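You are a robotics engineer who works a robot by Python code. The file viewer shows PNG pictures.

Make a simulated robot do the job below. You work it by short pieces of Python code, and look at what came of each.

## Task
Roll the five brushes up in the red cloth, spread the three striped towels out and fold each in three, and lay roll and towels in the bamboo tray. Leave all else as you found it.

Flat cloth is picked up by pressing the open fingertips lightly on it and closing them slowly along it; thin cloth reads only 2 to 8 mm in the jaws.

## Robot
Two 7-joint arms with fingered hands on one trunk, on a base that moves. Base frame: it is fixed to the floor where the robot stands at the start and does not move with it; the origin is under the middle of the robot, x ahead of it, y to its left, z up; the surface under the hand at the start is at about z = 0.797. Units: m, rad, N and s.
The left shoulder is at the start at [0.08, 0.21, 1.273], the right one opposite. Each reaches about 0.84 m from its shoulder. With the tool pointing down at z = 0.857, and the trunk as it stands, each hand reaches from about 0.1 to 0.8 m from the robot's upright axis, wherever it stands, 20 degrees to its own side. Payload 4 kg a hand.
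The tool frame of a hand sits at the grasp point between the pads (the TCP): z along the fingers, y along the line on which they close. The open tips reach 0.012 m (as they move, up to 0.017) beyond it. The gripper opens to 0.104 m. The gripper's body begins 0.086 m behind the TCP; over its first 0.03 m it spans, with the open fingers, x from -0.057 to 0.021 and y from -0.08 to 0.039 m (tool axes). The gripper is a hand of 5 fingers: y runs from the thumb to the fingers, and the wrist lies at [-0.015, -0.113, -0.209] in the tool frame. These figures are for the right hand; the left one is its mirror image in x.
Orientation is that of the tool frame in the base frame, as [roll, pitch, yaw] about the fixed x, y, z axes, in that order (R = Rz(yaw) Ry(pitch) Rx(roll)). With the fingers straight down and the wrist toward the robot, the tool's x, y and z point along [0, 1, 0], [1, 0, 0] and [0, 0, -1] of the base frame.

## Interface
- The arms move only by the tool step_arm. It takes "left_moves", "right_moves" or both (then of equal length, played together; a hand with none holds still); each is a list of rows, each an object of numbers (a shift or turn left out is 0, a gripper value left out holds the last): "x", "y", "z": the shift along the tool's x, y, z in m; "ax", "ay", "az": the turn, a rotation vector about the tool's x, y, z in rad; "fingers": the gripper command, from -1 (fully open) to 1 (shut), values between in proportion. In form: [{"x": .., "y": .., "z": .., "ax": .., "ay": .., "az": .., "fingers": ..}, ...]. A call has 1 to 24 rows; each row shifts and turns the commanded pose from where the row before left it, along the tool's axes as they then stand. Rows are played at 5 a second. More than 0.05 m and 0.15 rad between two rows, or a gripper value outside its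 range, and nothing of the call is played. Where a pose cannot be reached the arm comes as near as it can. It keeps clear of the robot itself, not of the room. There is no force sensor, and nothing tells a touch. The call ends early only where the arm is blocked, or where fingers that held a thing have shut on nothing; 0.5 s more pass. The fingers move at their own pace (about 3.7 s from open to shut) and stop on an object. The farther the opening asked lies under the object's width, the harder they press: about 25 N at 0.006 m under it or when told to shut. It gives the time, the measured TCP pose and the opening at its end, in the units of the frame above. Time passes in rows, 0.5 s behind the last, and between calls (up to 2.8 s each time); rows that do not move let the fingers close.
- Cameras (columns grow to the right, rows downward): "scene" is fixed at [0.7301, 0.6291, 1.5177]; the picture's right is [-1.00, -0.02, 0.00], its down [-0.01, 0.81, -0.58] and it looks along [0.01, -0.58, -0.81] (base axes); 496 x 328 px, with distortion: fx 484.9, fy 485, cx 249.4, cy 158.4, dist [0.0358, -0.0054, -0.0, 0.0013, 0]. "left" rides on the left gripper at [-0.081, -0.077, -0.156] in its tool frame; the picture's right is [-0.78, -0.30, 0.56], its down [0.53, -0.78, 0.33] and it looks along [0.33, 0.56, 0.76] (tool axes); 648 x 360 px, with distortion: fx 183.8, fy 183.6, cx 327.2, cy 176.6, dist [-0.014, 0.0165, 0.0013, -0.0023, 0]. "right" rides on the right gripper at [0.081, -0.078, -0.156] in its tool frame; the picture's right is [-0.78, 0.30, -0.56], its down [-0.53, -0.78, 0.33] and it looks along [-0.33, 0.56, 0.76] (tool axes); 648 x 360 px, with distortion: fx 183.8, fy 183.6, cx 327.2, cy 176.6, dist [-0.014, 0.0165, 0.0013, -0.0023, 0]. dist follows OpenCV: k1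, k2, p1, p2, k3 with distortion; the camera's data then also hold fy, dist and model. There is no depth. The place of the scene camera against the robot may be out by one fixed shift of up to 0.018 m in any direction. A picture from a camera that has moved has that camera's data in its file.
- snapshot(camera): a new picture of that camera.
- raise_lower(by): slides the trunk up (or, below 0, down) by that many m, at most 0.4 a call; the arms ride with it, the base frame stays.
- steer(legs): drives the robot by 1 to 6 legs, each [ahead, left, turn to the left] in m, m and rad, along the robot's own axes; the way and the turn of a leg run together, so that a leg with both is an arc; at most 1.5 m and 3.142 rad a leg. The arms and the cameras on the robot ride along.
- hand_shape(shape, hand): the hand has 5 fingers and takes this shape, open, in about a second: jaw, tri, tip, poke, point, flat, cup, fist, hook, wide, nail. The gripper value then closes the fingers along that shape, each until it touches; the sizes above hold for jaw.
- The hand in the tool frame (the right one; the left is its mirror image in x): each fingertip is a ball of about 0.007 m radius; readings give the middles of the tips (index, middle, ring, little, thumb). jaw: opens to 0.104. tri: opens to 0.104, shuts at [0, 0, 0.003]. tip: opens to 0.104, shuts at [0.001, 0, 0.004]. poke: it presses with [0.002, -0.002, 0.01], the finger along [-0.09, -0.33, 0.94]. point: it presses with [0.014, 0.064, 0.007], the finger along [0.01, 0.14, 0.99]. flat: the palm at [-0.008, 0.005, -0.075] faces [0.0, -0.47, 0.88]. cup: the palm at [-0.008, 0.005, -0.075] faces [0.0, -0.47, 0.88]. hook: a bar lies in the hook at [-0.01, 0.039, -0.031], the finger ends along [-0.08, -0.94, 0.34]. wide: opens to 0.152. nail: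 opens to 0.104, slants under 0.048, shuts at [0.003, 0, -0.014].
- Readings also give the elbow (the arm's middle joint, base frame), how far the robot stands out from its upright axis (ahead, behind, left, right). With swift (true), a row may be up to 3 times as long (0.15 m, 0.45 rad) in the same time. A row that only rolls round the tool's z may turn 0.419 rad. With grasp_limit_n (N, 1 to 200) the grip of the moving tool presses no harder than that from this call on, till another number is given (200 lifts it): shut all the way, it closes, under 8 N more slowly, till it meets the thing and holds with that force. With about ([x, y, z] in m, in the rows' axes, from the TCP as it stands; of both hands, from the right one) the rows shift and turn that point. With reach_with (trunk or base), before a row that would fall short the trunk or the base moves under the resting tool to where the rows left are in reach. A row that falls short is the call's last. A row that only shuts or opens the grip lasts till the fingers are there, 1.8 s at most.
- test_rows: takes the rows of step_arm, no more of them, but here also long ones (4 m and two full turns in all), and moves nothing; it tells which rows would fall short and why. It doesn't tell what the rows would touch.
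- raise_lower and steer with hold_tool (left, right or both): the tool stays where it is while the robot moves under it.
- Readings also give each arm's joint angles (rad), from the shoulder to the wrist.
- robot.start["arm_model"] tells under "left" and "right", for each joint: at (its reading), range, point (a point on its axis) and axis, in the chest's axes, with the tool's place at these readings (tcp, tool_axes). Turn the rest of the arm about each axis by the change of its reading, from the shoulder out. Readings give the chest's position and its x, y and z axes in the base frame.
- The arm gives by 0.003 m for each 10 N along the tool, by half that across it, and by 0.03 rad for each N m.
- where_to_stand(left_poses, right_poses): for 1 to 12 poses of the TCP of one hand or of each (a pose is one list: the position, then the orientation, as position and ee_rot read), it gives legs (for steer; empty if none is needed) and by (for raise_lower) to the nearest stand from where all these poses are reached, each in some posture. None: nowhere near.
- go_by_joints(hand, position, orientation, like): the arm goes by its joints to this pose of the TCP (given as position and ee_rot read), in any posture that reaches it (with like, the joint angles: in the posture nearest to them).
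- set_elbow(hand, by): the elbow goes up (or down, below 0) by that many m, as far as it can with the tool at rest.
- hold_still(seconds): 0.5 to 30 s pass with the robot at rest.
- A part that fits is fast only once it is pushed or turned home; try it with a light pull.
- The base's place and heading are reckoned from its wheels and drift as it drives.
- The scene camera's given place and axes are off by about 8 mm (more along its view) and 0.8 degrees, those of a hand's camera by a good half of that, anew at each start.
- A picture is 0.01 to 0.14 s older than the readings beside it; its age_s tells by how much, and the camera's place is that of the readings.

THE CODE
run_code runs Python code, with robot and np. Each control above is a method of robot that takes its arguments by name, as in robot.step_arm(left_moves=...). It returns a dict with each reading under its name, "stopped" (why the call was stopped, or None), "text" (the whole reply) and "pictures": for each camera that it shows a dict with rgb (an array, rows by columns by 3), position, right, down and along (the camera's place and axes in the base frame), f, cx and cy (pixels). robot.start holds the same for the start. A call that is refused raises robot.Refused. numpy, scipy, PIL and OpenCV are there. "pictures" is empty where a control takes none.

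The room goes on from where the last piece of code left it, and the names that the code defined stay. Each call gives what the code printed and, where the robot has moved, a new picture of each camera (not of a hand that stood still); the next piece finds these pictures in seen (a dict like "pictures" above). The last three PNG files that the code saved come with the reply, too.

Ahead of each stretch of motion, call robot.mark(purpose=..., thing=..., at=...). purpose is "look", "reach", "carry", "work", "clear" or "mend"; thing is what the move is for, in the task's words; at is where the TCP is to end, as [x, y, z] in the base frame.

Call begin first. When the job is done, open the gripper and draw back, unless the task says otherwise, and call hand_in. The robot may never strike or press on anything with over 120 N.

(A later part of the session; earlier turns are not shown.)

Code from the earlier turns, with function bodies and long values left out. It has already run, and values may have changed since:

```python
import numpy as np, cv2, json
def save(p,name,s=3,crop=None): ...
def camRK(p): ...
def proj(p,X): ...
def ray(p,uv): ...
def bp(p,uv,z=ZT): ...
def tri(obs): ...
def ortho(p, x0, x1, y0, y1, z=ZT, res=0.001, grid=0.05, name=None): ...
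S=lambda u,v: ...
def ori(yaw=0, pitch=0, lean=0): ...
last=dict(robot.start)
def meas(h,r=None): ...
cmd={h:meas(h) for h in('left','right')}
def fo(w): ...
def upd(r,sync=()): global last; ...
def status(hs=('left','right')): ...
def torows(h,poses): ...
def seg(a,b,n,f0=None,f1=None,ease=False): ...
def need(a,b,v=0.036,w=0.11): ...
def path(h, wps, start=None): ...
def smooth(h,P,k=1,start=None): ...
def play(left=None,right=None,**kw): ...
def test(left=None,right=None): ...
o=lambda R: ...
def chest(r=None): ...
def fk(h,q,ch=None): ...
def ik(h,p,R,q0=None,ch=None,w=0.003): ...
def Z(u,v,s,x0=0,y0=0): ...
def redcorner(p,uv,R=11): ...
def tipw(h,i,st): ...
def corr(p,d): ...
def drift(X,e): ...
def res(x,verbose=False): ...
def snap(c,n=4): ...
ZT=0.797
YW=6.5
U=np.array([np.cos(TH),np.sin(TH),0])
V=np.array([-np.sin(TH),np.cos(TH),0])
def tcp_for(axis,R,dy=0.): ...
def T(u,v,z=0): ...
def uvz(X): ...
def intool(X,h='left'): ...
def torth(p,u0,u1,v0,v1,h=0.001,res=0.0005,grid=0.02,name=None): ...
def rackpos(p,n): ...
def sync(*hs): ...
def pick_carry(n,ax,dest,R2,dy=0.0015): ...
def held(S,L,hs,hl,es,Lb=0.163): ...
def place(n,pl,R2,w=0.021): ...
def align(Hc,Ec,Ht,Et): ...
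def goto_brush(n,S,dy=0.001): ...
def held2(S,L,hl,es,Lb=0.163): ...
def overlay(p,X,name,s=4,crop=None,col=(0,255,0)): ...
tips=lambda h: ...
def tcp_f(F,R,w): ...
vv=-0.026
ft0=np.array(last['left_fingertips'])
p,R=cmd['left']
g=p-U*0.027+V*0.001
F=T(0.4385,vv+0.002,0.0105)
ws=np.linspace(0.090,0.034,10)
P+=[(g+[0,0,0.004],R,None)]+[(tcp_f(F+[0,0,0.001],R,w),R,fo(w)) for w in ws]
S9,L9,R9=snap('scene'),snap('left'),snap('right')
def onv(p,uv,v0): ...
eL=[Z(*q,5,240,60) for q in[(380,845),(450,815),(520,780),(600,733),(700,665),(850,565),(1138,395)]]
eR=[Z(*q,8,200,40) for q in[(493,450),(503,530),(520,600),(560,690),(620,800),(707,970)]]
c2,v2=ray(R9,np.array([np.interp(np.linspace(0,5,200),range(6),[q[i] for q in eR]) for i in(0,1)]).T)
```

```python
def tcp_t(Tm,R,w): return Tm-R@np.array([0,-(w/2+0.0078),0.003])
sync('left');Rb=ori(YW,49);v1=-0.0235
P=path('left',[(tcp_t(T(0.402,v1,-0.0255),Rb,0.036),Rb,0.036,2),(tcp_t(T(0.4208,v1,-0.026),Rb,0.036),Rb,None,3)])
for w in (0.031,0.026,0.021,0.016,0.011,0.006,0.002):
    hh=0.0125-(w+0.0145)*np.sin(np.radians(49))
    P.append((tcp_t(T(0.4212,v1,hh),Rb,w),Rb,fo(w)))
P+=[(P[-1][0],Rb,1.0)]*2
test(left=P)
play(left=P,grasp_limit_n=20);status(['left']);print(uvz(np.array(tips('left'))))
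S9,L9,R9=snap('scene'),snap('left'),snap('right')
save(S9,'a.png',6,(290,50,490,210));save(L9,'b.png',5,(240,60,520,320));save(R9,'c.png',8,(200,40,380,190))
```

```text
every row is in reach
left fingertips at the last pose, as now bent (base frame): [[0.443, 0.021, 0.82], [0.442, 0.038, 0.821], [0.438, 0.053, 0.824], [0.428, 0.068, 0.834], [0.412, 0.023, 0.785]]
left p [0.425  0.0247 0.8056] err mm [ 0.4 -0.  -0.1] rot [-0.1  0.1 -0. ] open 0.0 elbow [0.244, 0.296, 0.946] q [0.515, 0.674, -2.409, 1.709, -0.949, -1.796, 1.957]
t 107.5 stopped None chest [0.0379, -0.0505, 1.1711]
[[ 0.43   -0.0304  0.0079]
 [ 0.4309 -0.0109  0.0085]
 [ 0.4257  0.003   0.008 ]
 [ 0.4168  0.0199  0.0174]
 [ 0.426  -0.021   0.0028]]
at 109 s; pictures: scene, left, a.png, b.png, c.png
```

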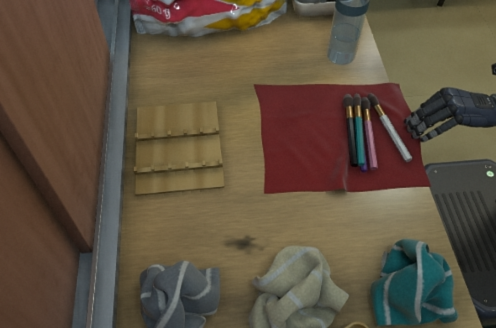

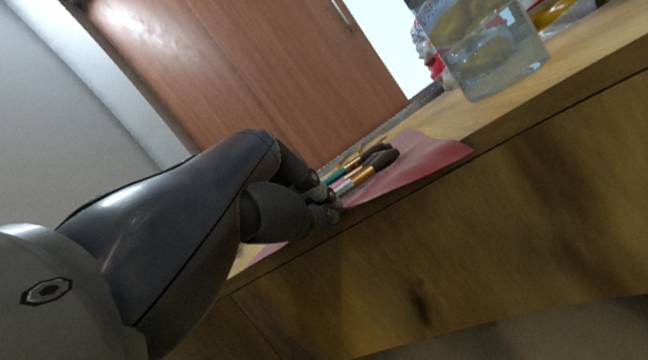

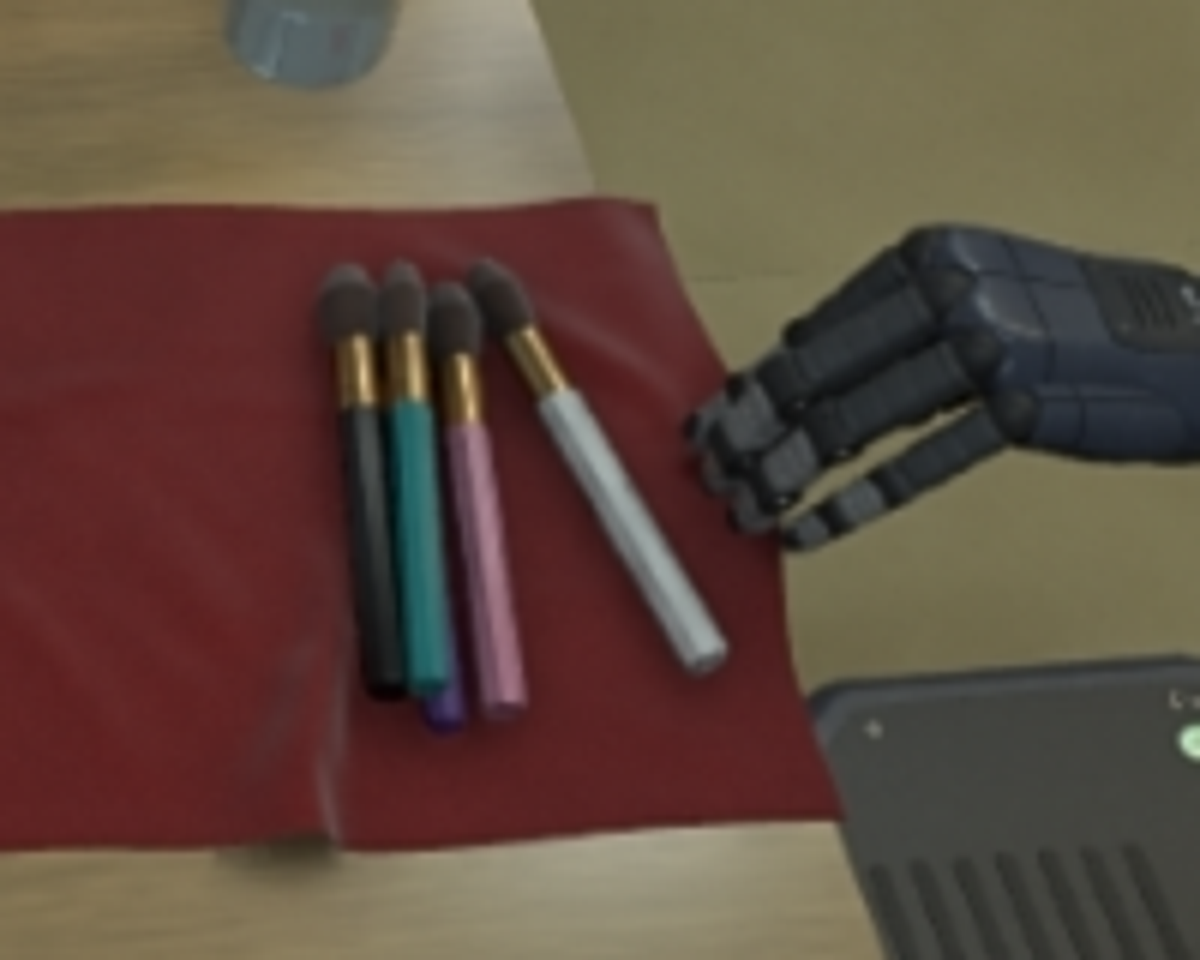

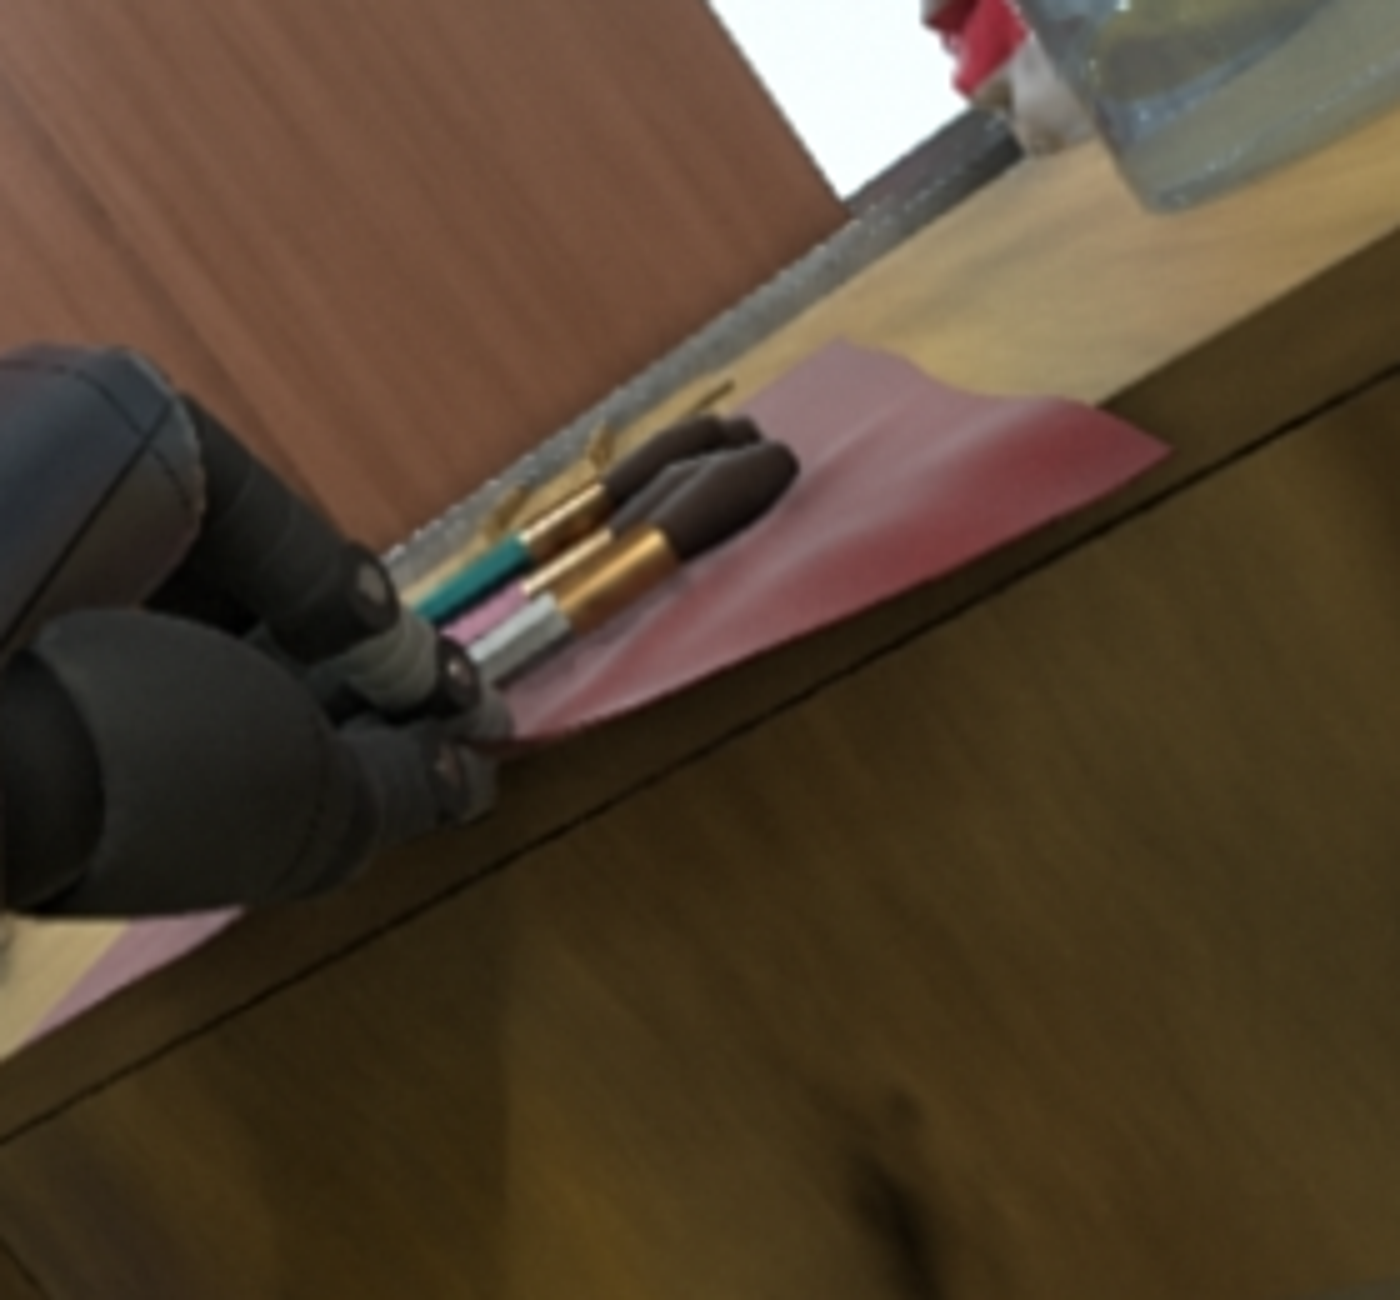

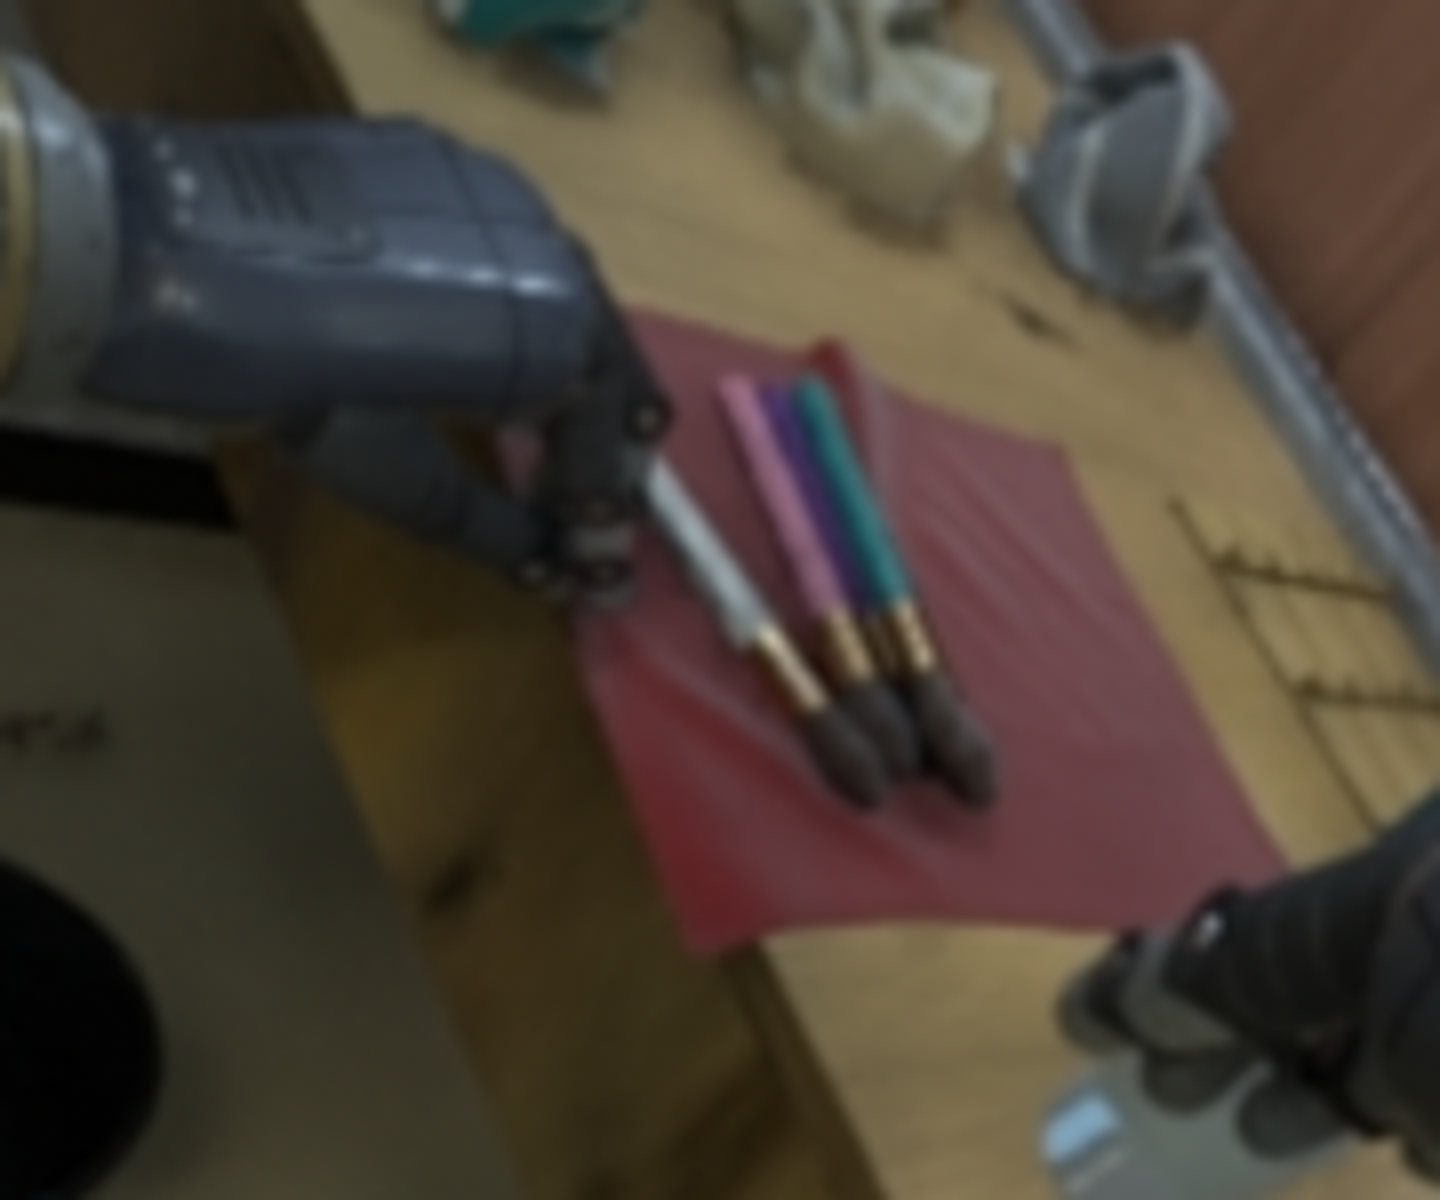

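```python
sync('left')
def pin(u,v,h,R): return T(u,v,h)-R@np.array([0,0,0.003])
print(uvz(meas('left')[0]+meas('left')[1]@[0,0,0.003]))
robot.mark(purpose="work",thing="red cloth",at=T(0.45,v1,0.052).tolist())
P=[]
for u,h,ph in((0.427,0.011,49),(0.427,0.016,47),(0.428,0.021,45),(0.430,0.026,42),(0.432,0.031,39),(0.435,0.036,36),(0.438,0.041,33),(0.442,0.046,30),(0.447,0.05,27)):
    R=ori(YW,ph);P.append((pin(u,v1+0.002,h,R),R,None))
play(left=P);status(['left'])
S9,L9,R9=snap('scene'),snap('left'),snap('right')
save(S9,'a.png',6,(290,50,490,210));save(L9,'b.png',5,(240,60,520,320));save(R9,'c.png',8,(200,40,380,190))
```

```text
[ 0.4273 -0.0236  0.0066]
left p [0.4451 0.0295 0.8496] err mm [-0.1  0.4 -0.1] rot [-0.2  0.1  0.1] open 0.0 elbow [0.2431, 0.322, 0.962] q [0.597, 0.77, -2.066, 2.028, -0.464, -1.634, 1.578]
t 111.1 stopped None chest [0.0381, -0.0504, 1.1711]
at 111 s; pictures: scene, left, a.png, b.png, c.png
```

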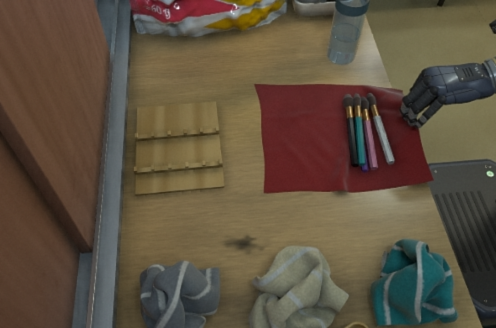

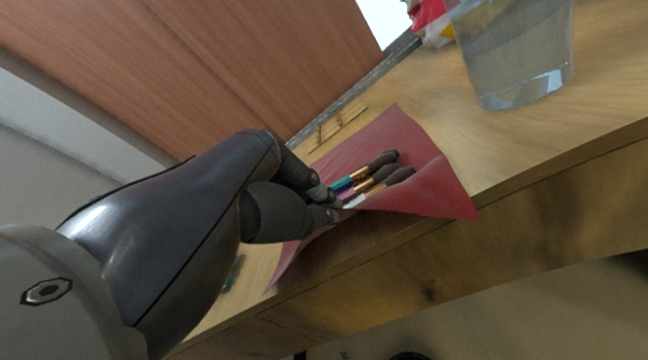

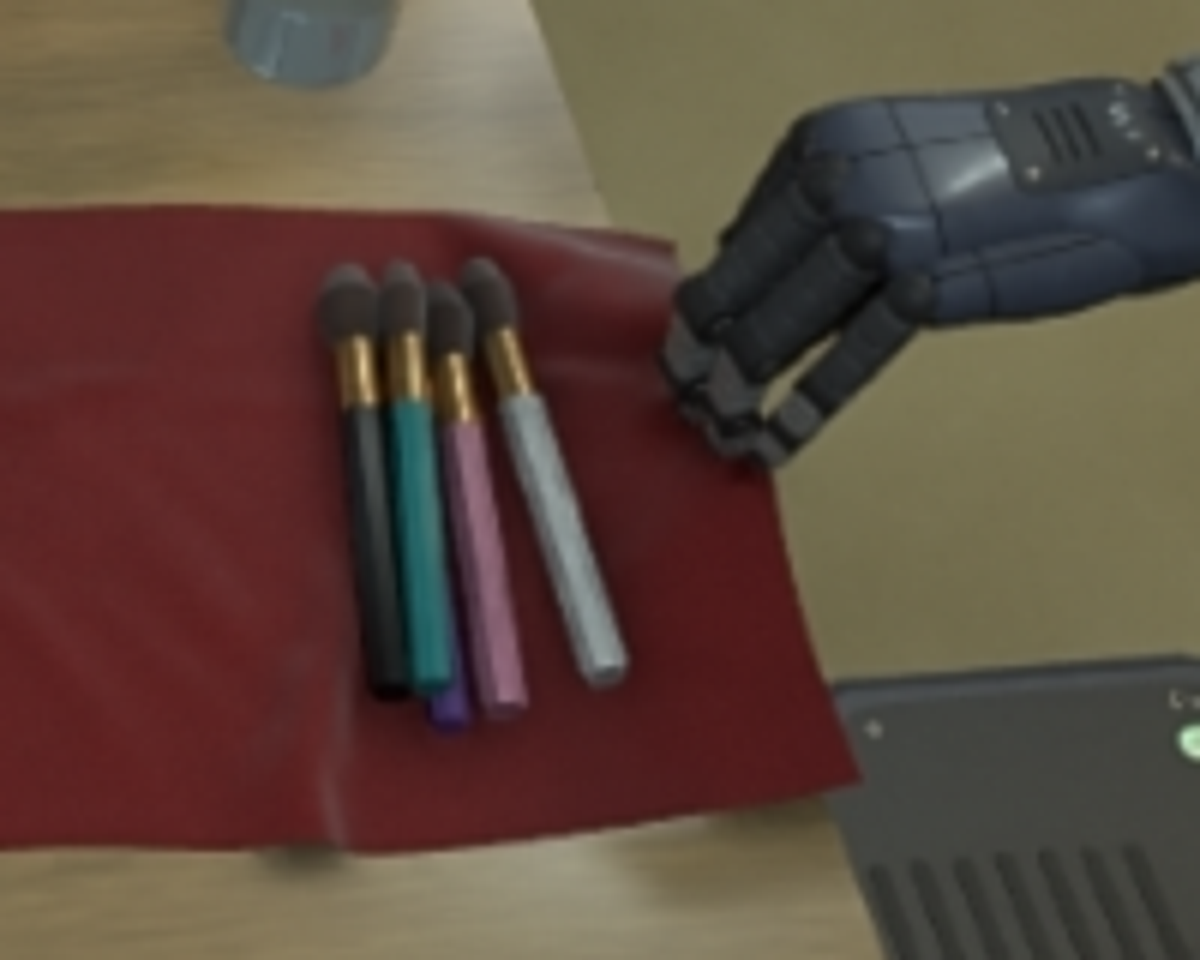

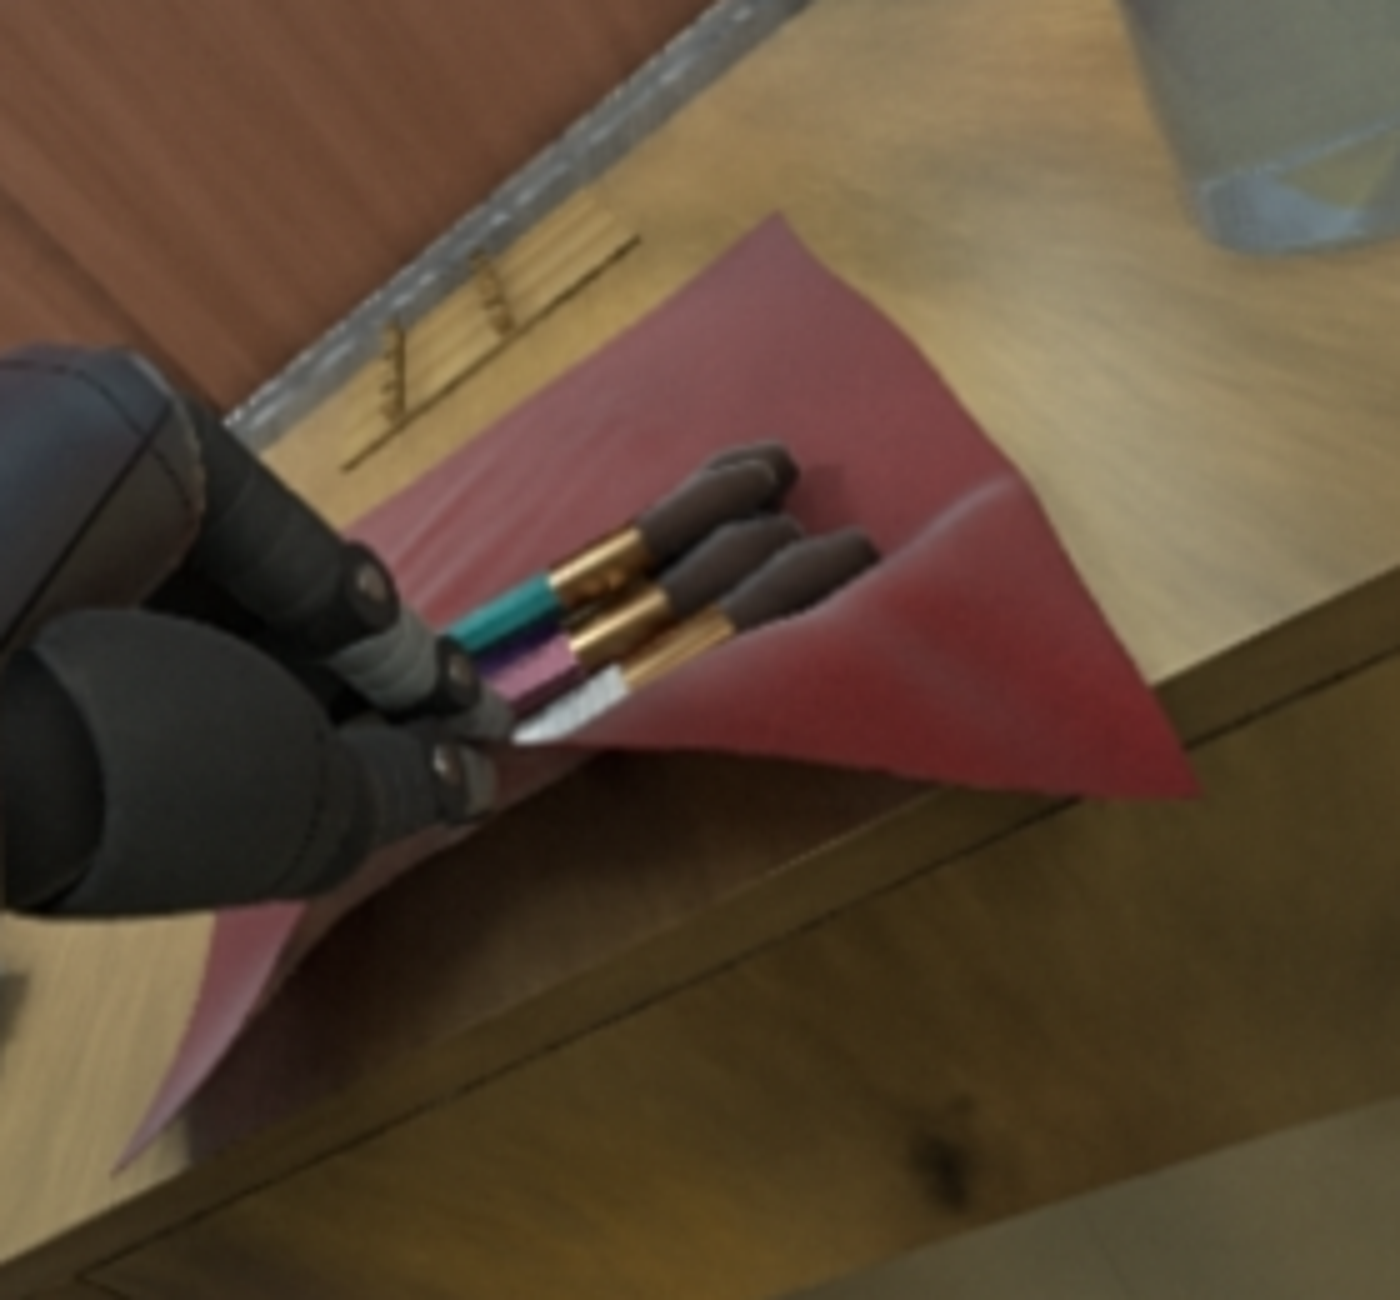

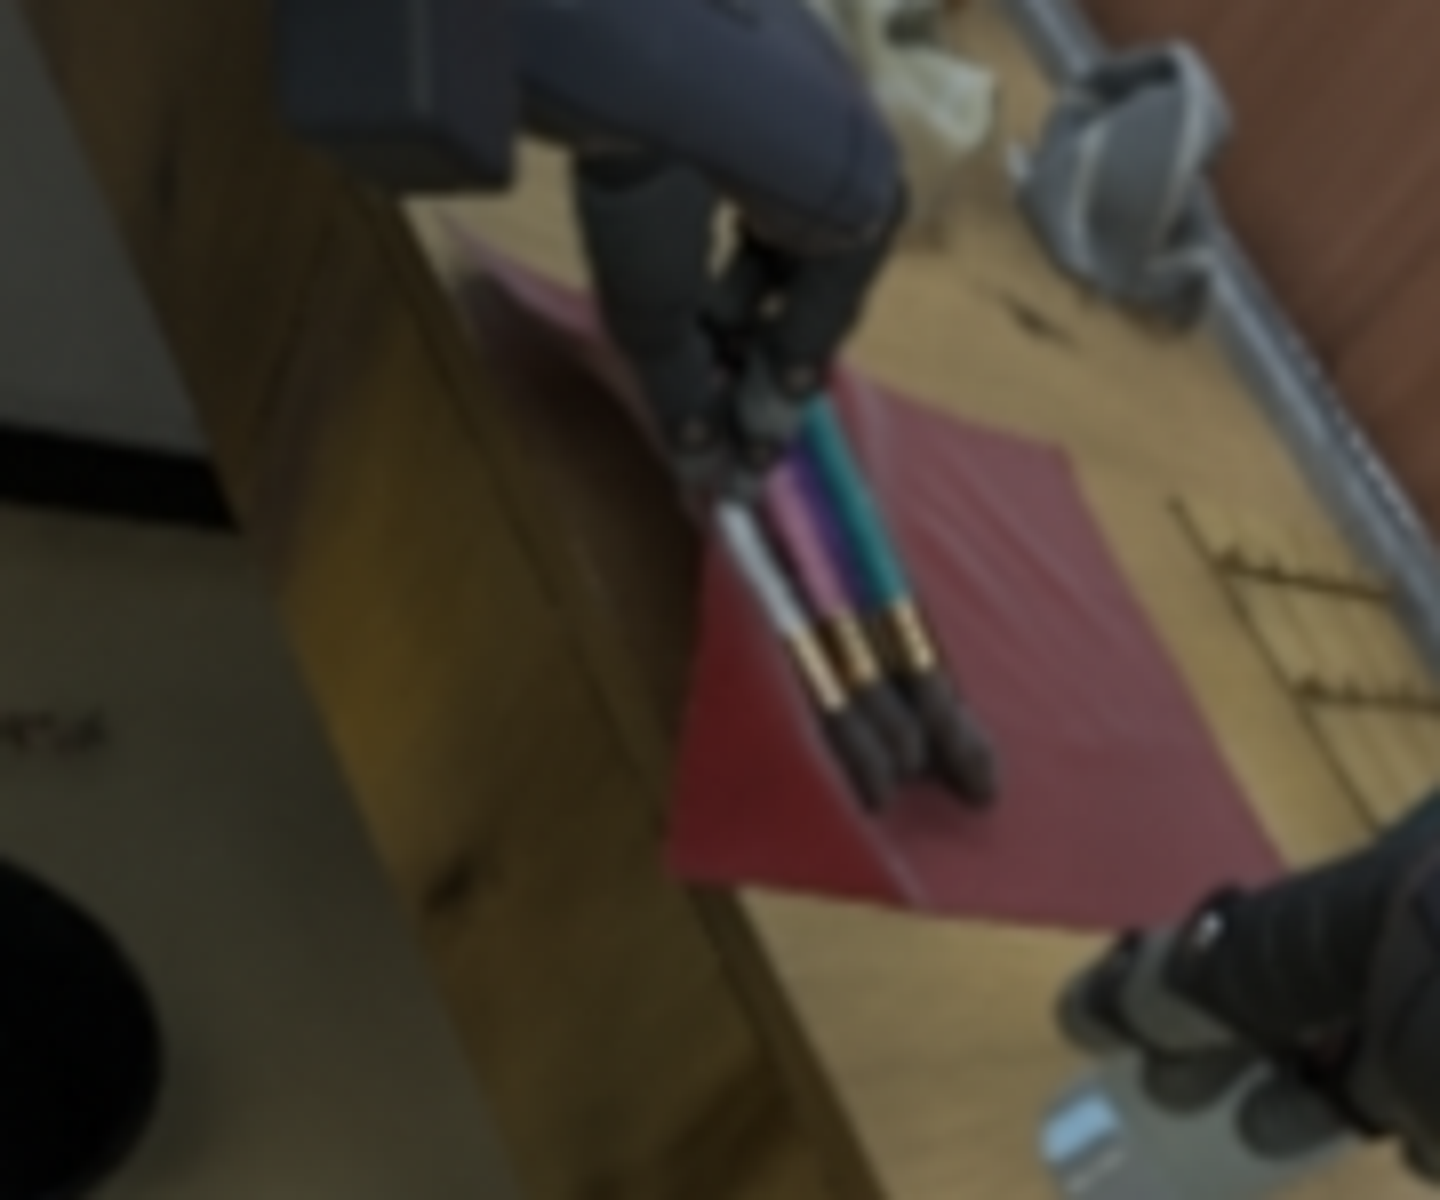

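```python
sync('left')
robot.mark(purpose="work",thing="red cloth",at=T(0.545,-0.02,0.055).tolist())
P=[]
for u,h,ph in((0.454,0.056,23),(0.462,0.062,19),(0.471,0.067,15),(0.481,0.071,11),(0.492,0.073,6),(0.503,0.073,1),(0.514,0.072,-4),(0.525,0.069,-9),(0.535,0.064,-14),(0.544,0.057,-19)):
    R=ori(YW-2,ph);P.append((pin(u,v1+0.003,h,R),R,None))
play(left=P);status(['left'])
S9,L9,R9=snap('scene'),snap('left'),snap('right')
save(S9,'a.png',6,(290,50,490,210));save(L9,'b.png',4,(220,60,560,360));save(R9,'c.png',8,(200,40,380,190))
```

```text
left p [0.5433 0.0402 0.8573] err mm [-0.5 -1.1  0.5] rot [ 0.1 -0.2  0.3] open 0.0 elbow [0.323, 0.284, 1.019] q [0.278, 1.066, -1.225, 1.401, 0.754, -1.587, 0.904]
t 113.7 stopped None chest [0.0385, -0.0504, 1.1703]
at 114 s; pictures: scene, left, a.png, b.png, c.png
```

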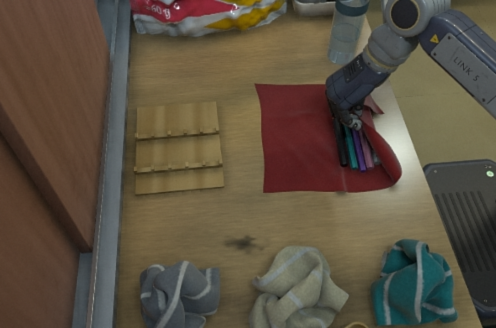

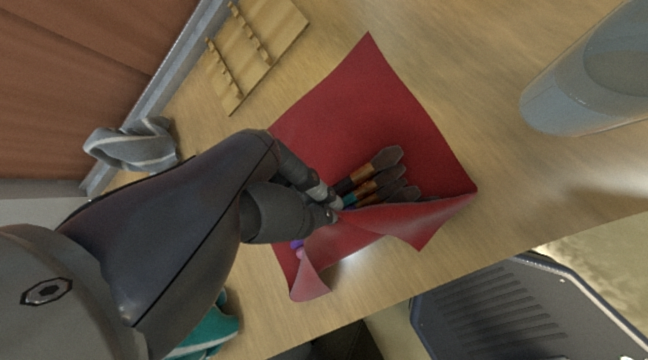

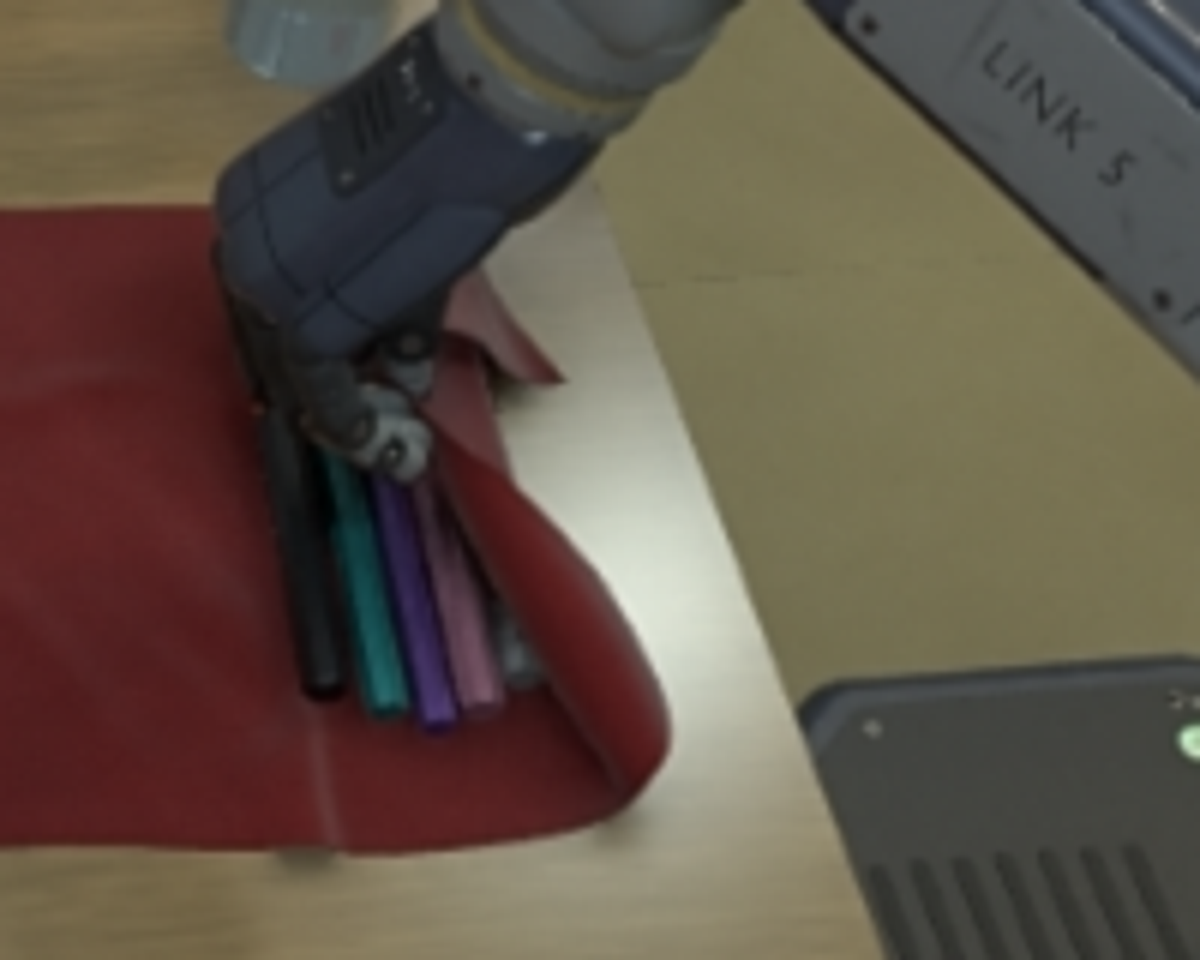

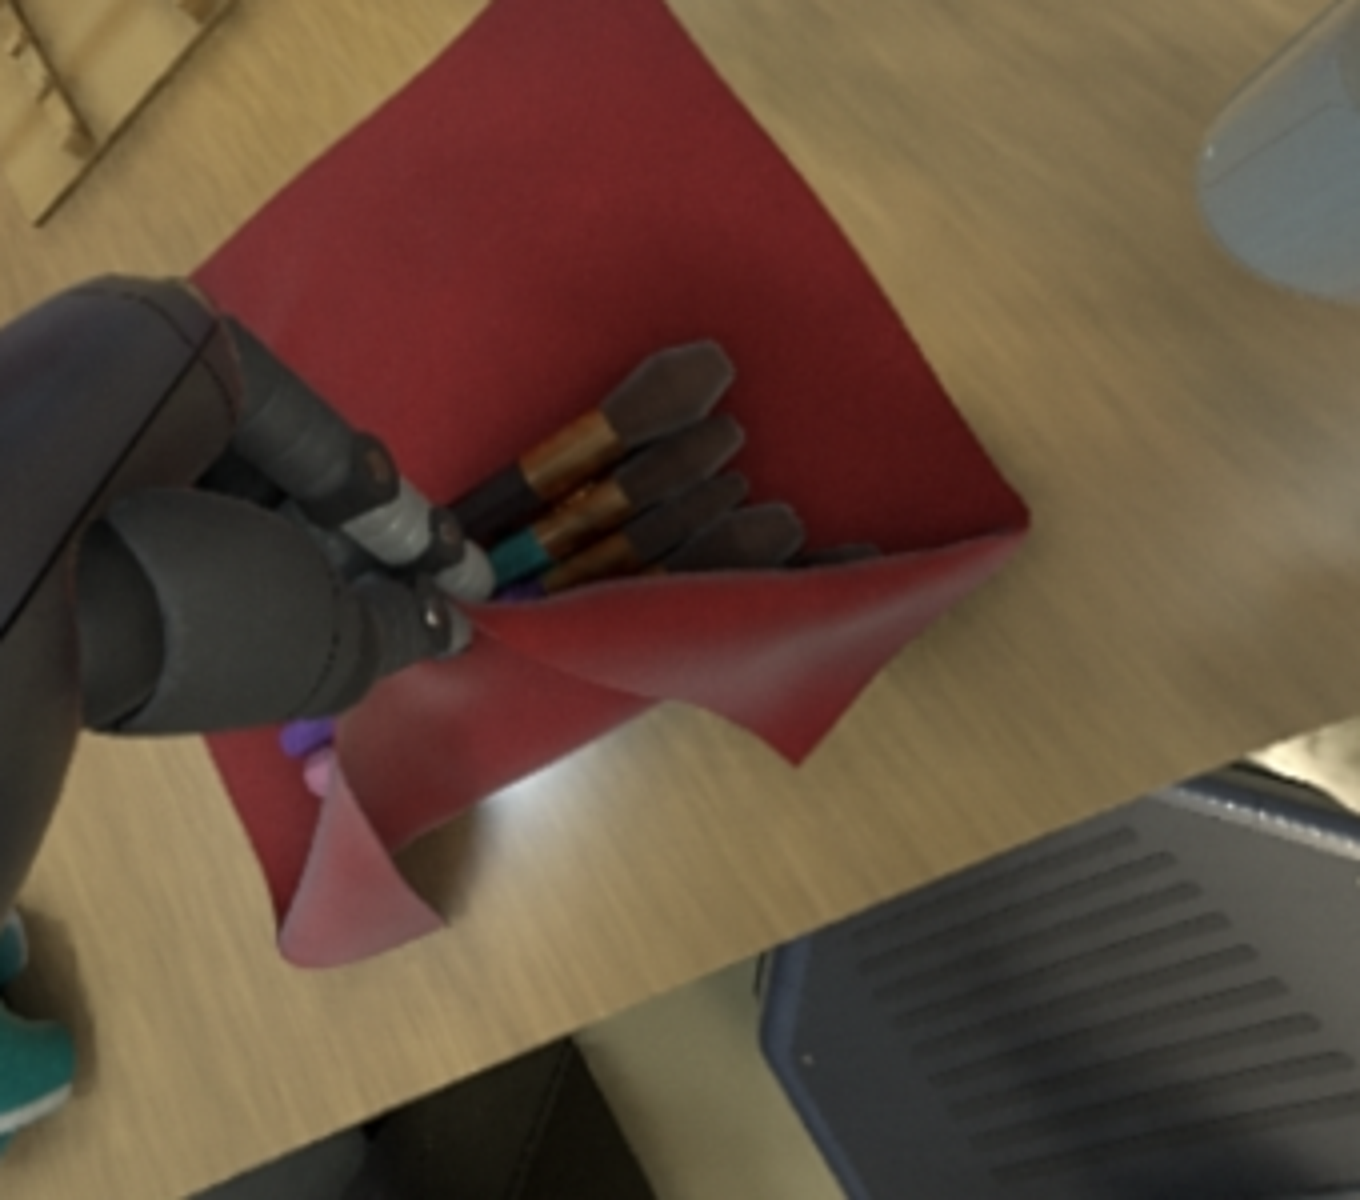

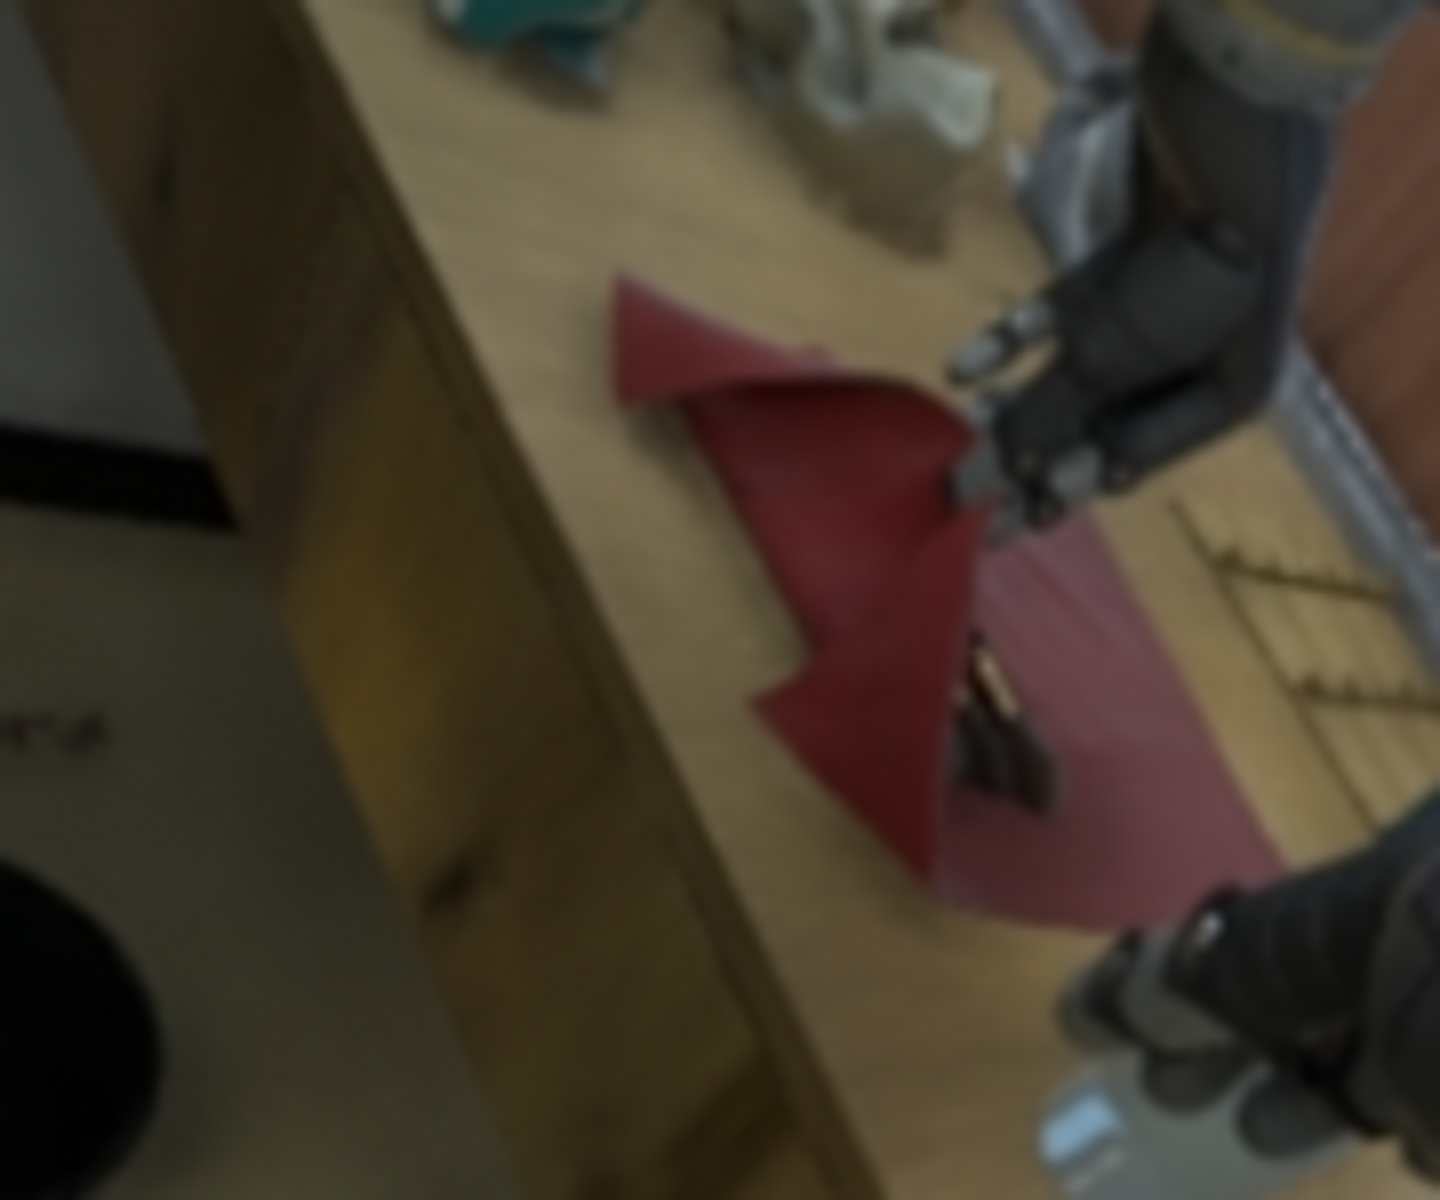

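```python
sync('left')
robot.mark(purpose="work",thing="red cloth",at=T(0.596,-0.02,0.026).tolist())
P=[]
for u,h,ph in((0.556,0.049,-25),(0.568,0.042,-31),(0.579,0.035,-37),(0.589,0.028,-42),(0.596,0.023,-46)):
    R=ori(YW-3,ph);P.append((pin(u,v1+0.003,h,R),R,None))
test(left=P)
play(left=P);status(['left'])
S9,L9,R9=snap('scene'),snap('left'),snap('right')
save(S9,'a.png',6,(260,50,460,210));save(L9,'b.png',4,(220,60,560,360));save(R9,'c.png',8,(220,40,400,190))
```

```text
every row is in reach
left fingertips at the last pose, as now bent (base frame): [[0.596, 0.041, 0.816], [0.596, 0.06, 0.816], [0.594, 0.075, 0.821], [0.604, 0.091, 0.829], [0.592, 0.05, 0.822]]
left p [0.5963 0.0485 0.8222] err mm [-0.3  1.3  0.1] rot [-0.2  0.  -0.1] open 0.0 elbow [0.38, 0.159, 1.086] q [-0.206, 1.319, -1.049, 0.192, 1.059, -1.564, 0.314]
t 116.3 stopped None chest [0.039, -0.0506, 1.1703]
at 116 s; pictures: scene, left, a.png, b.png, c.png
```

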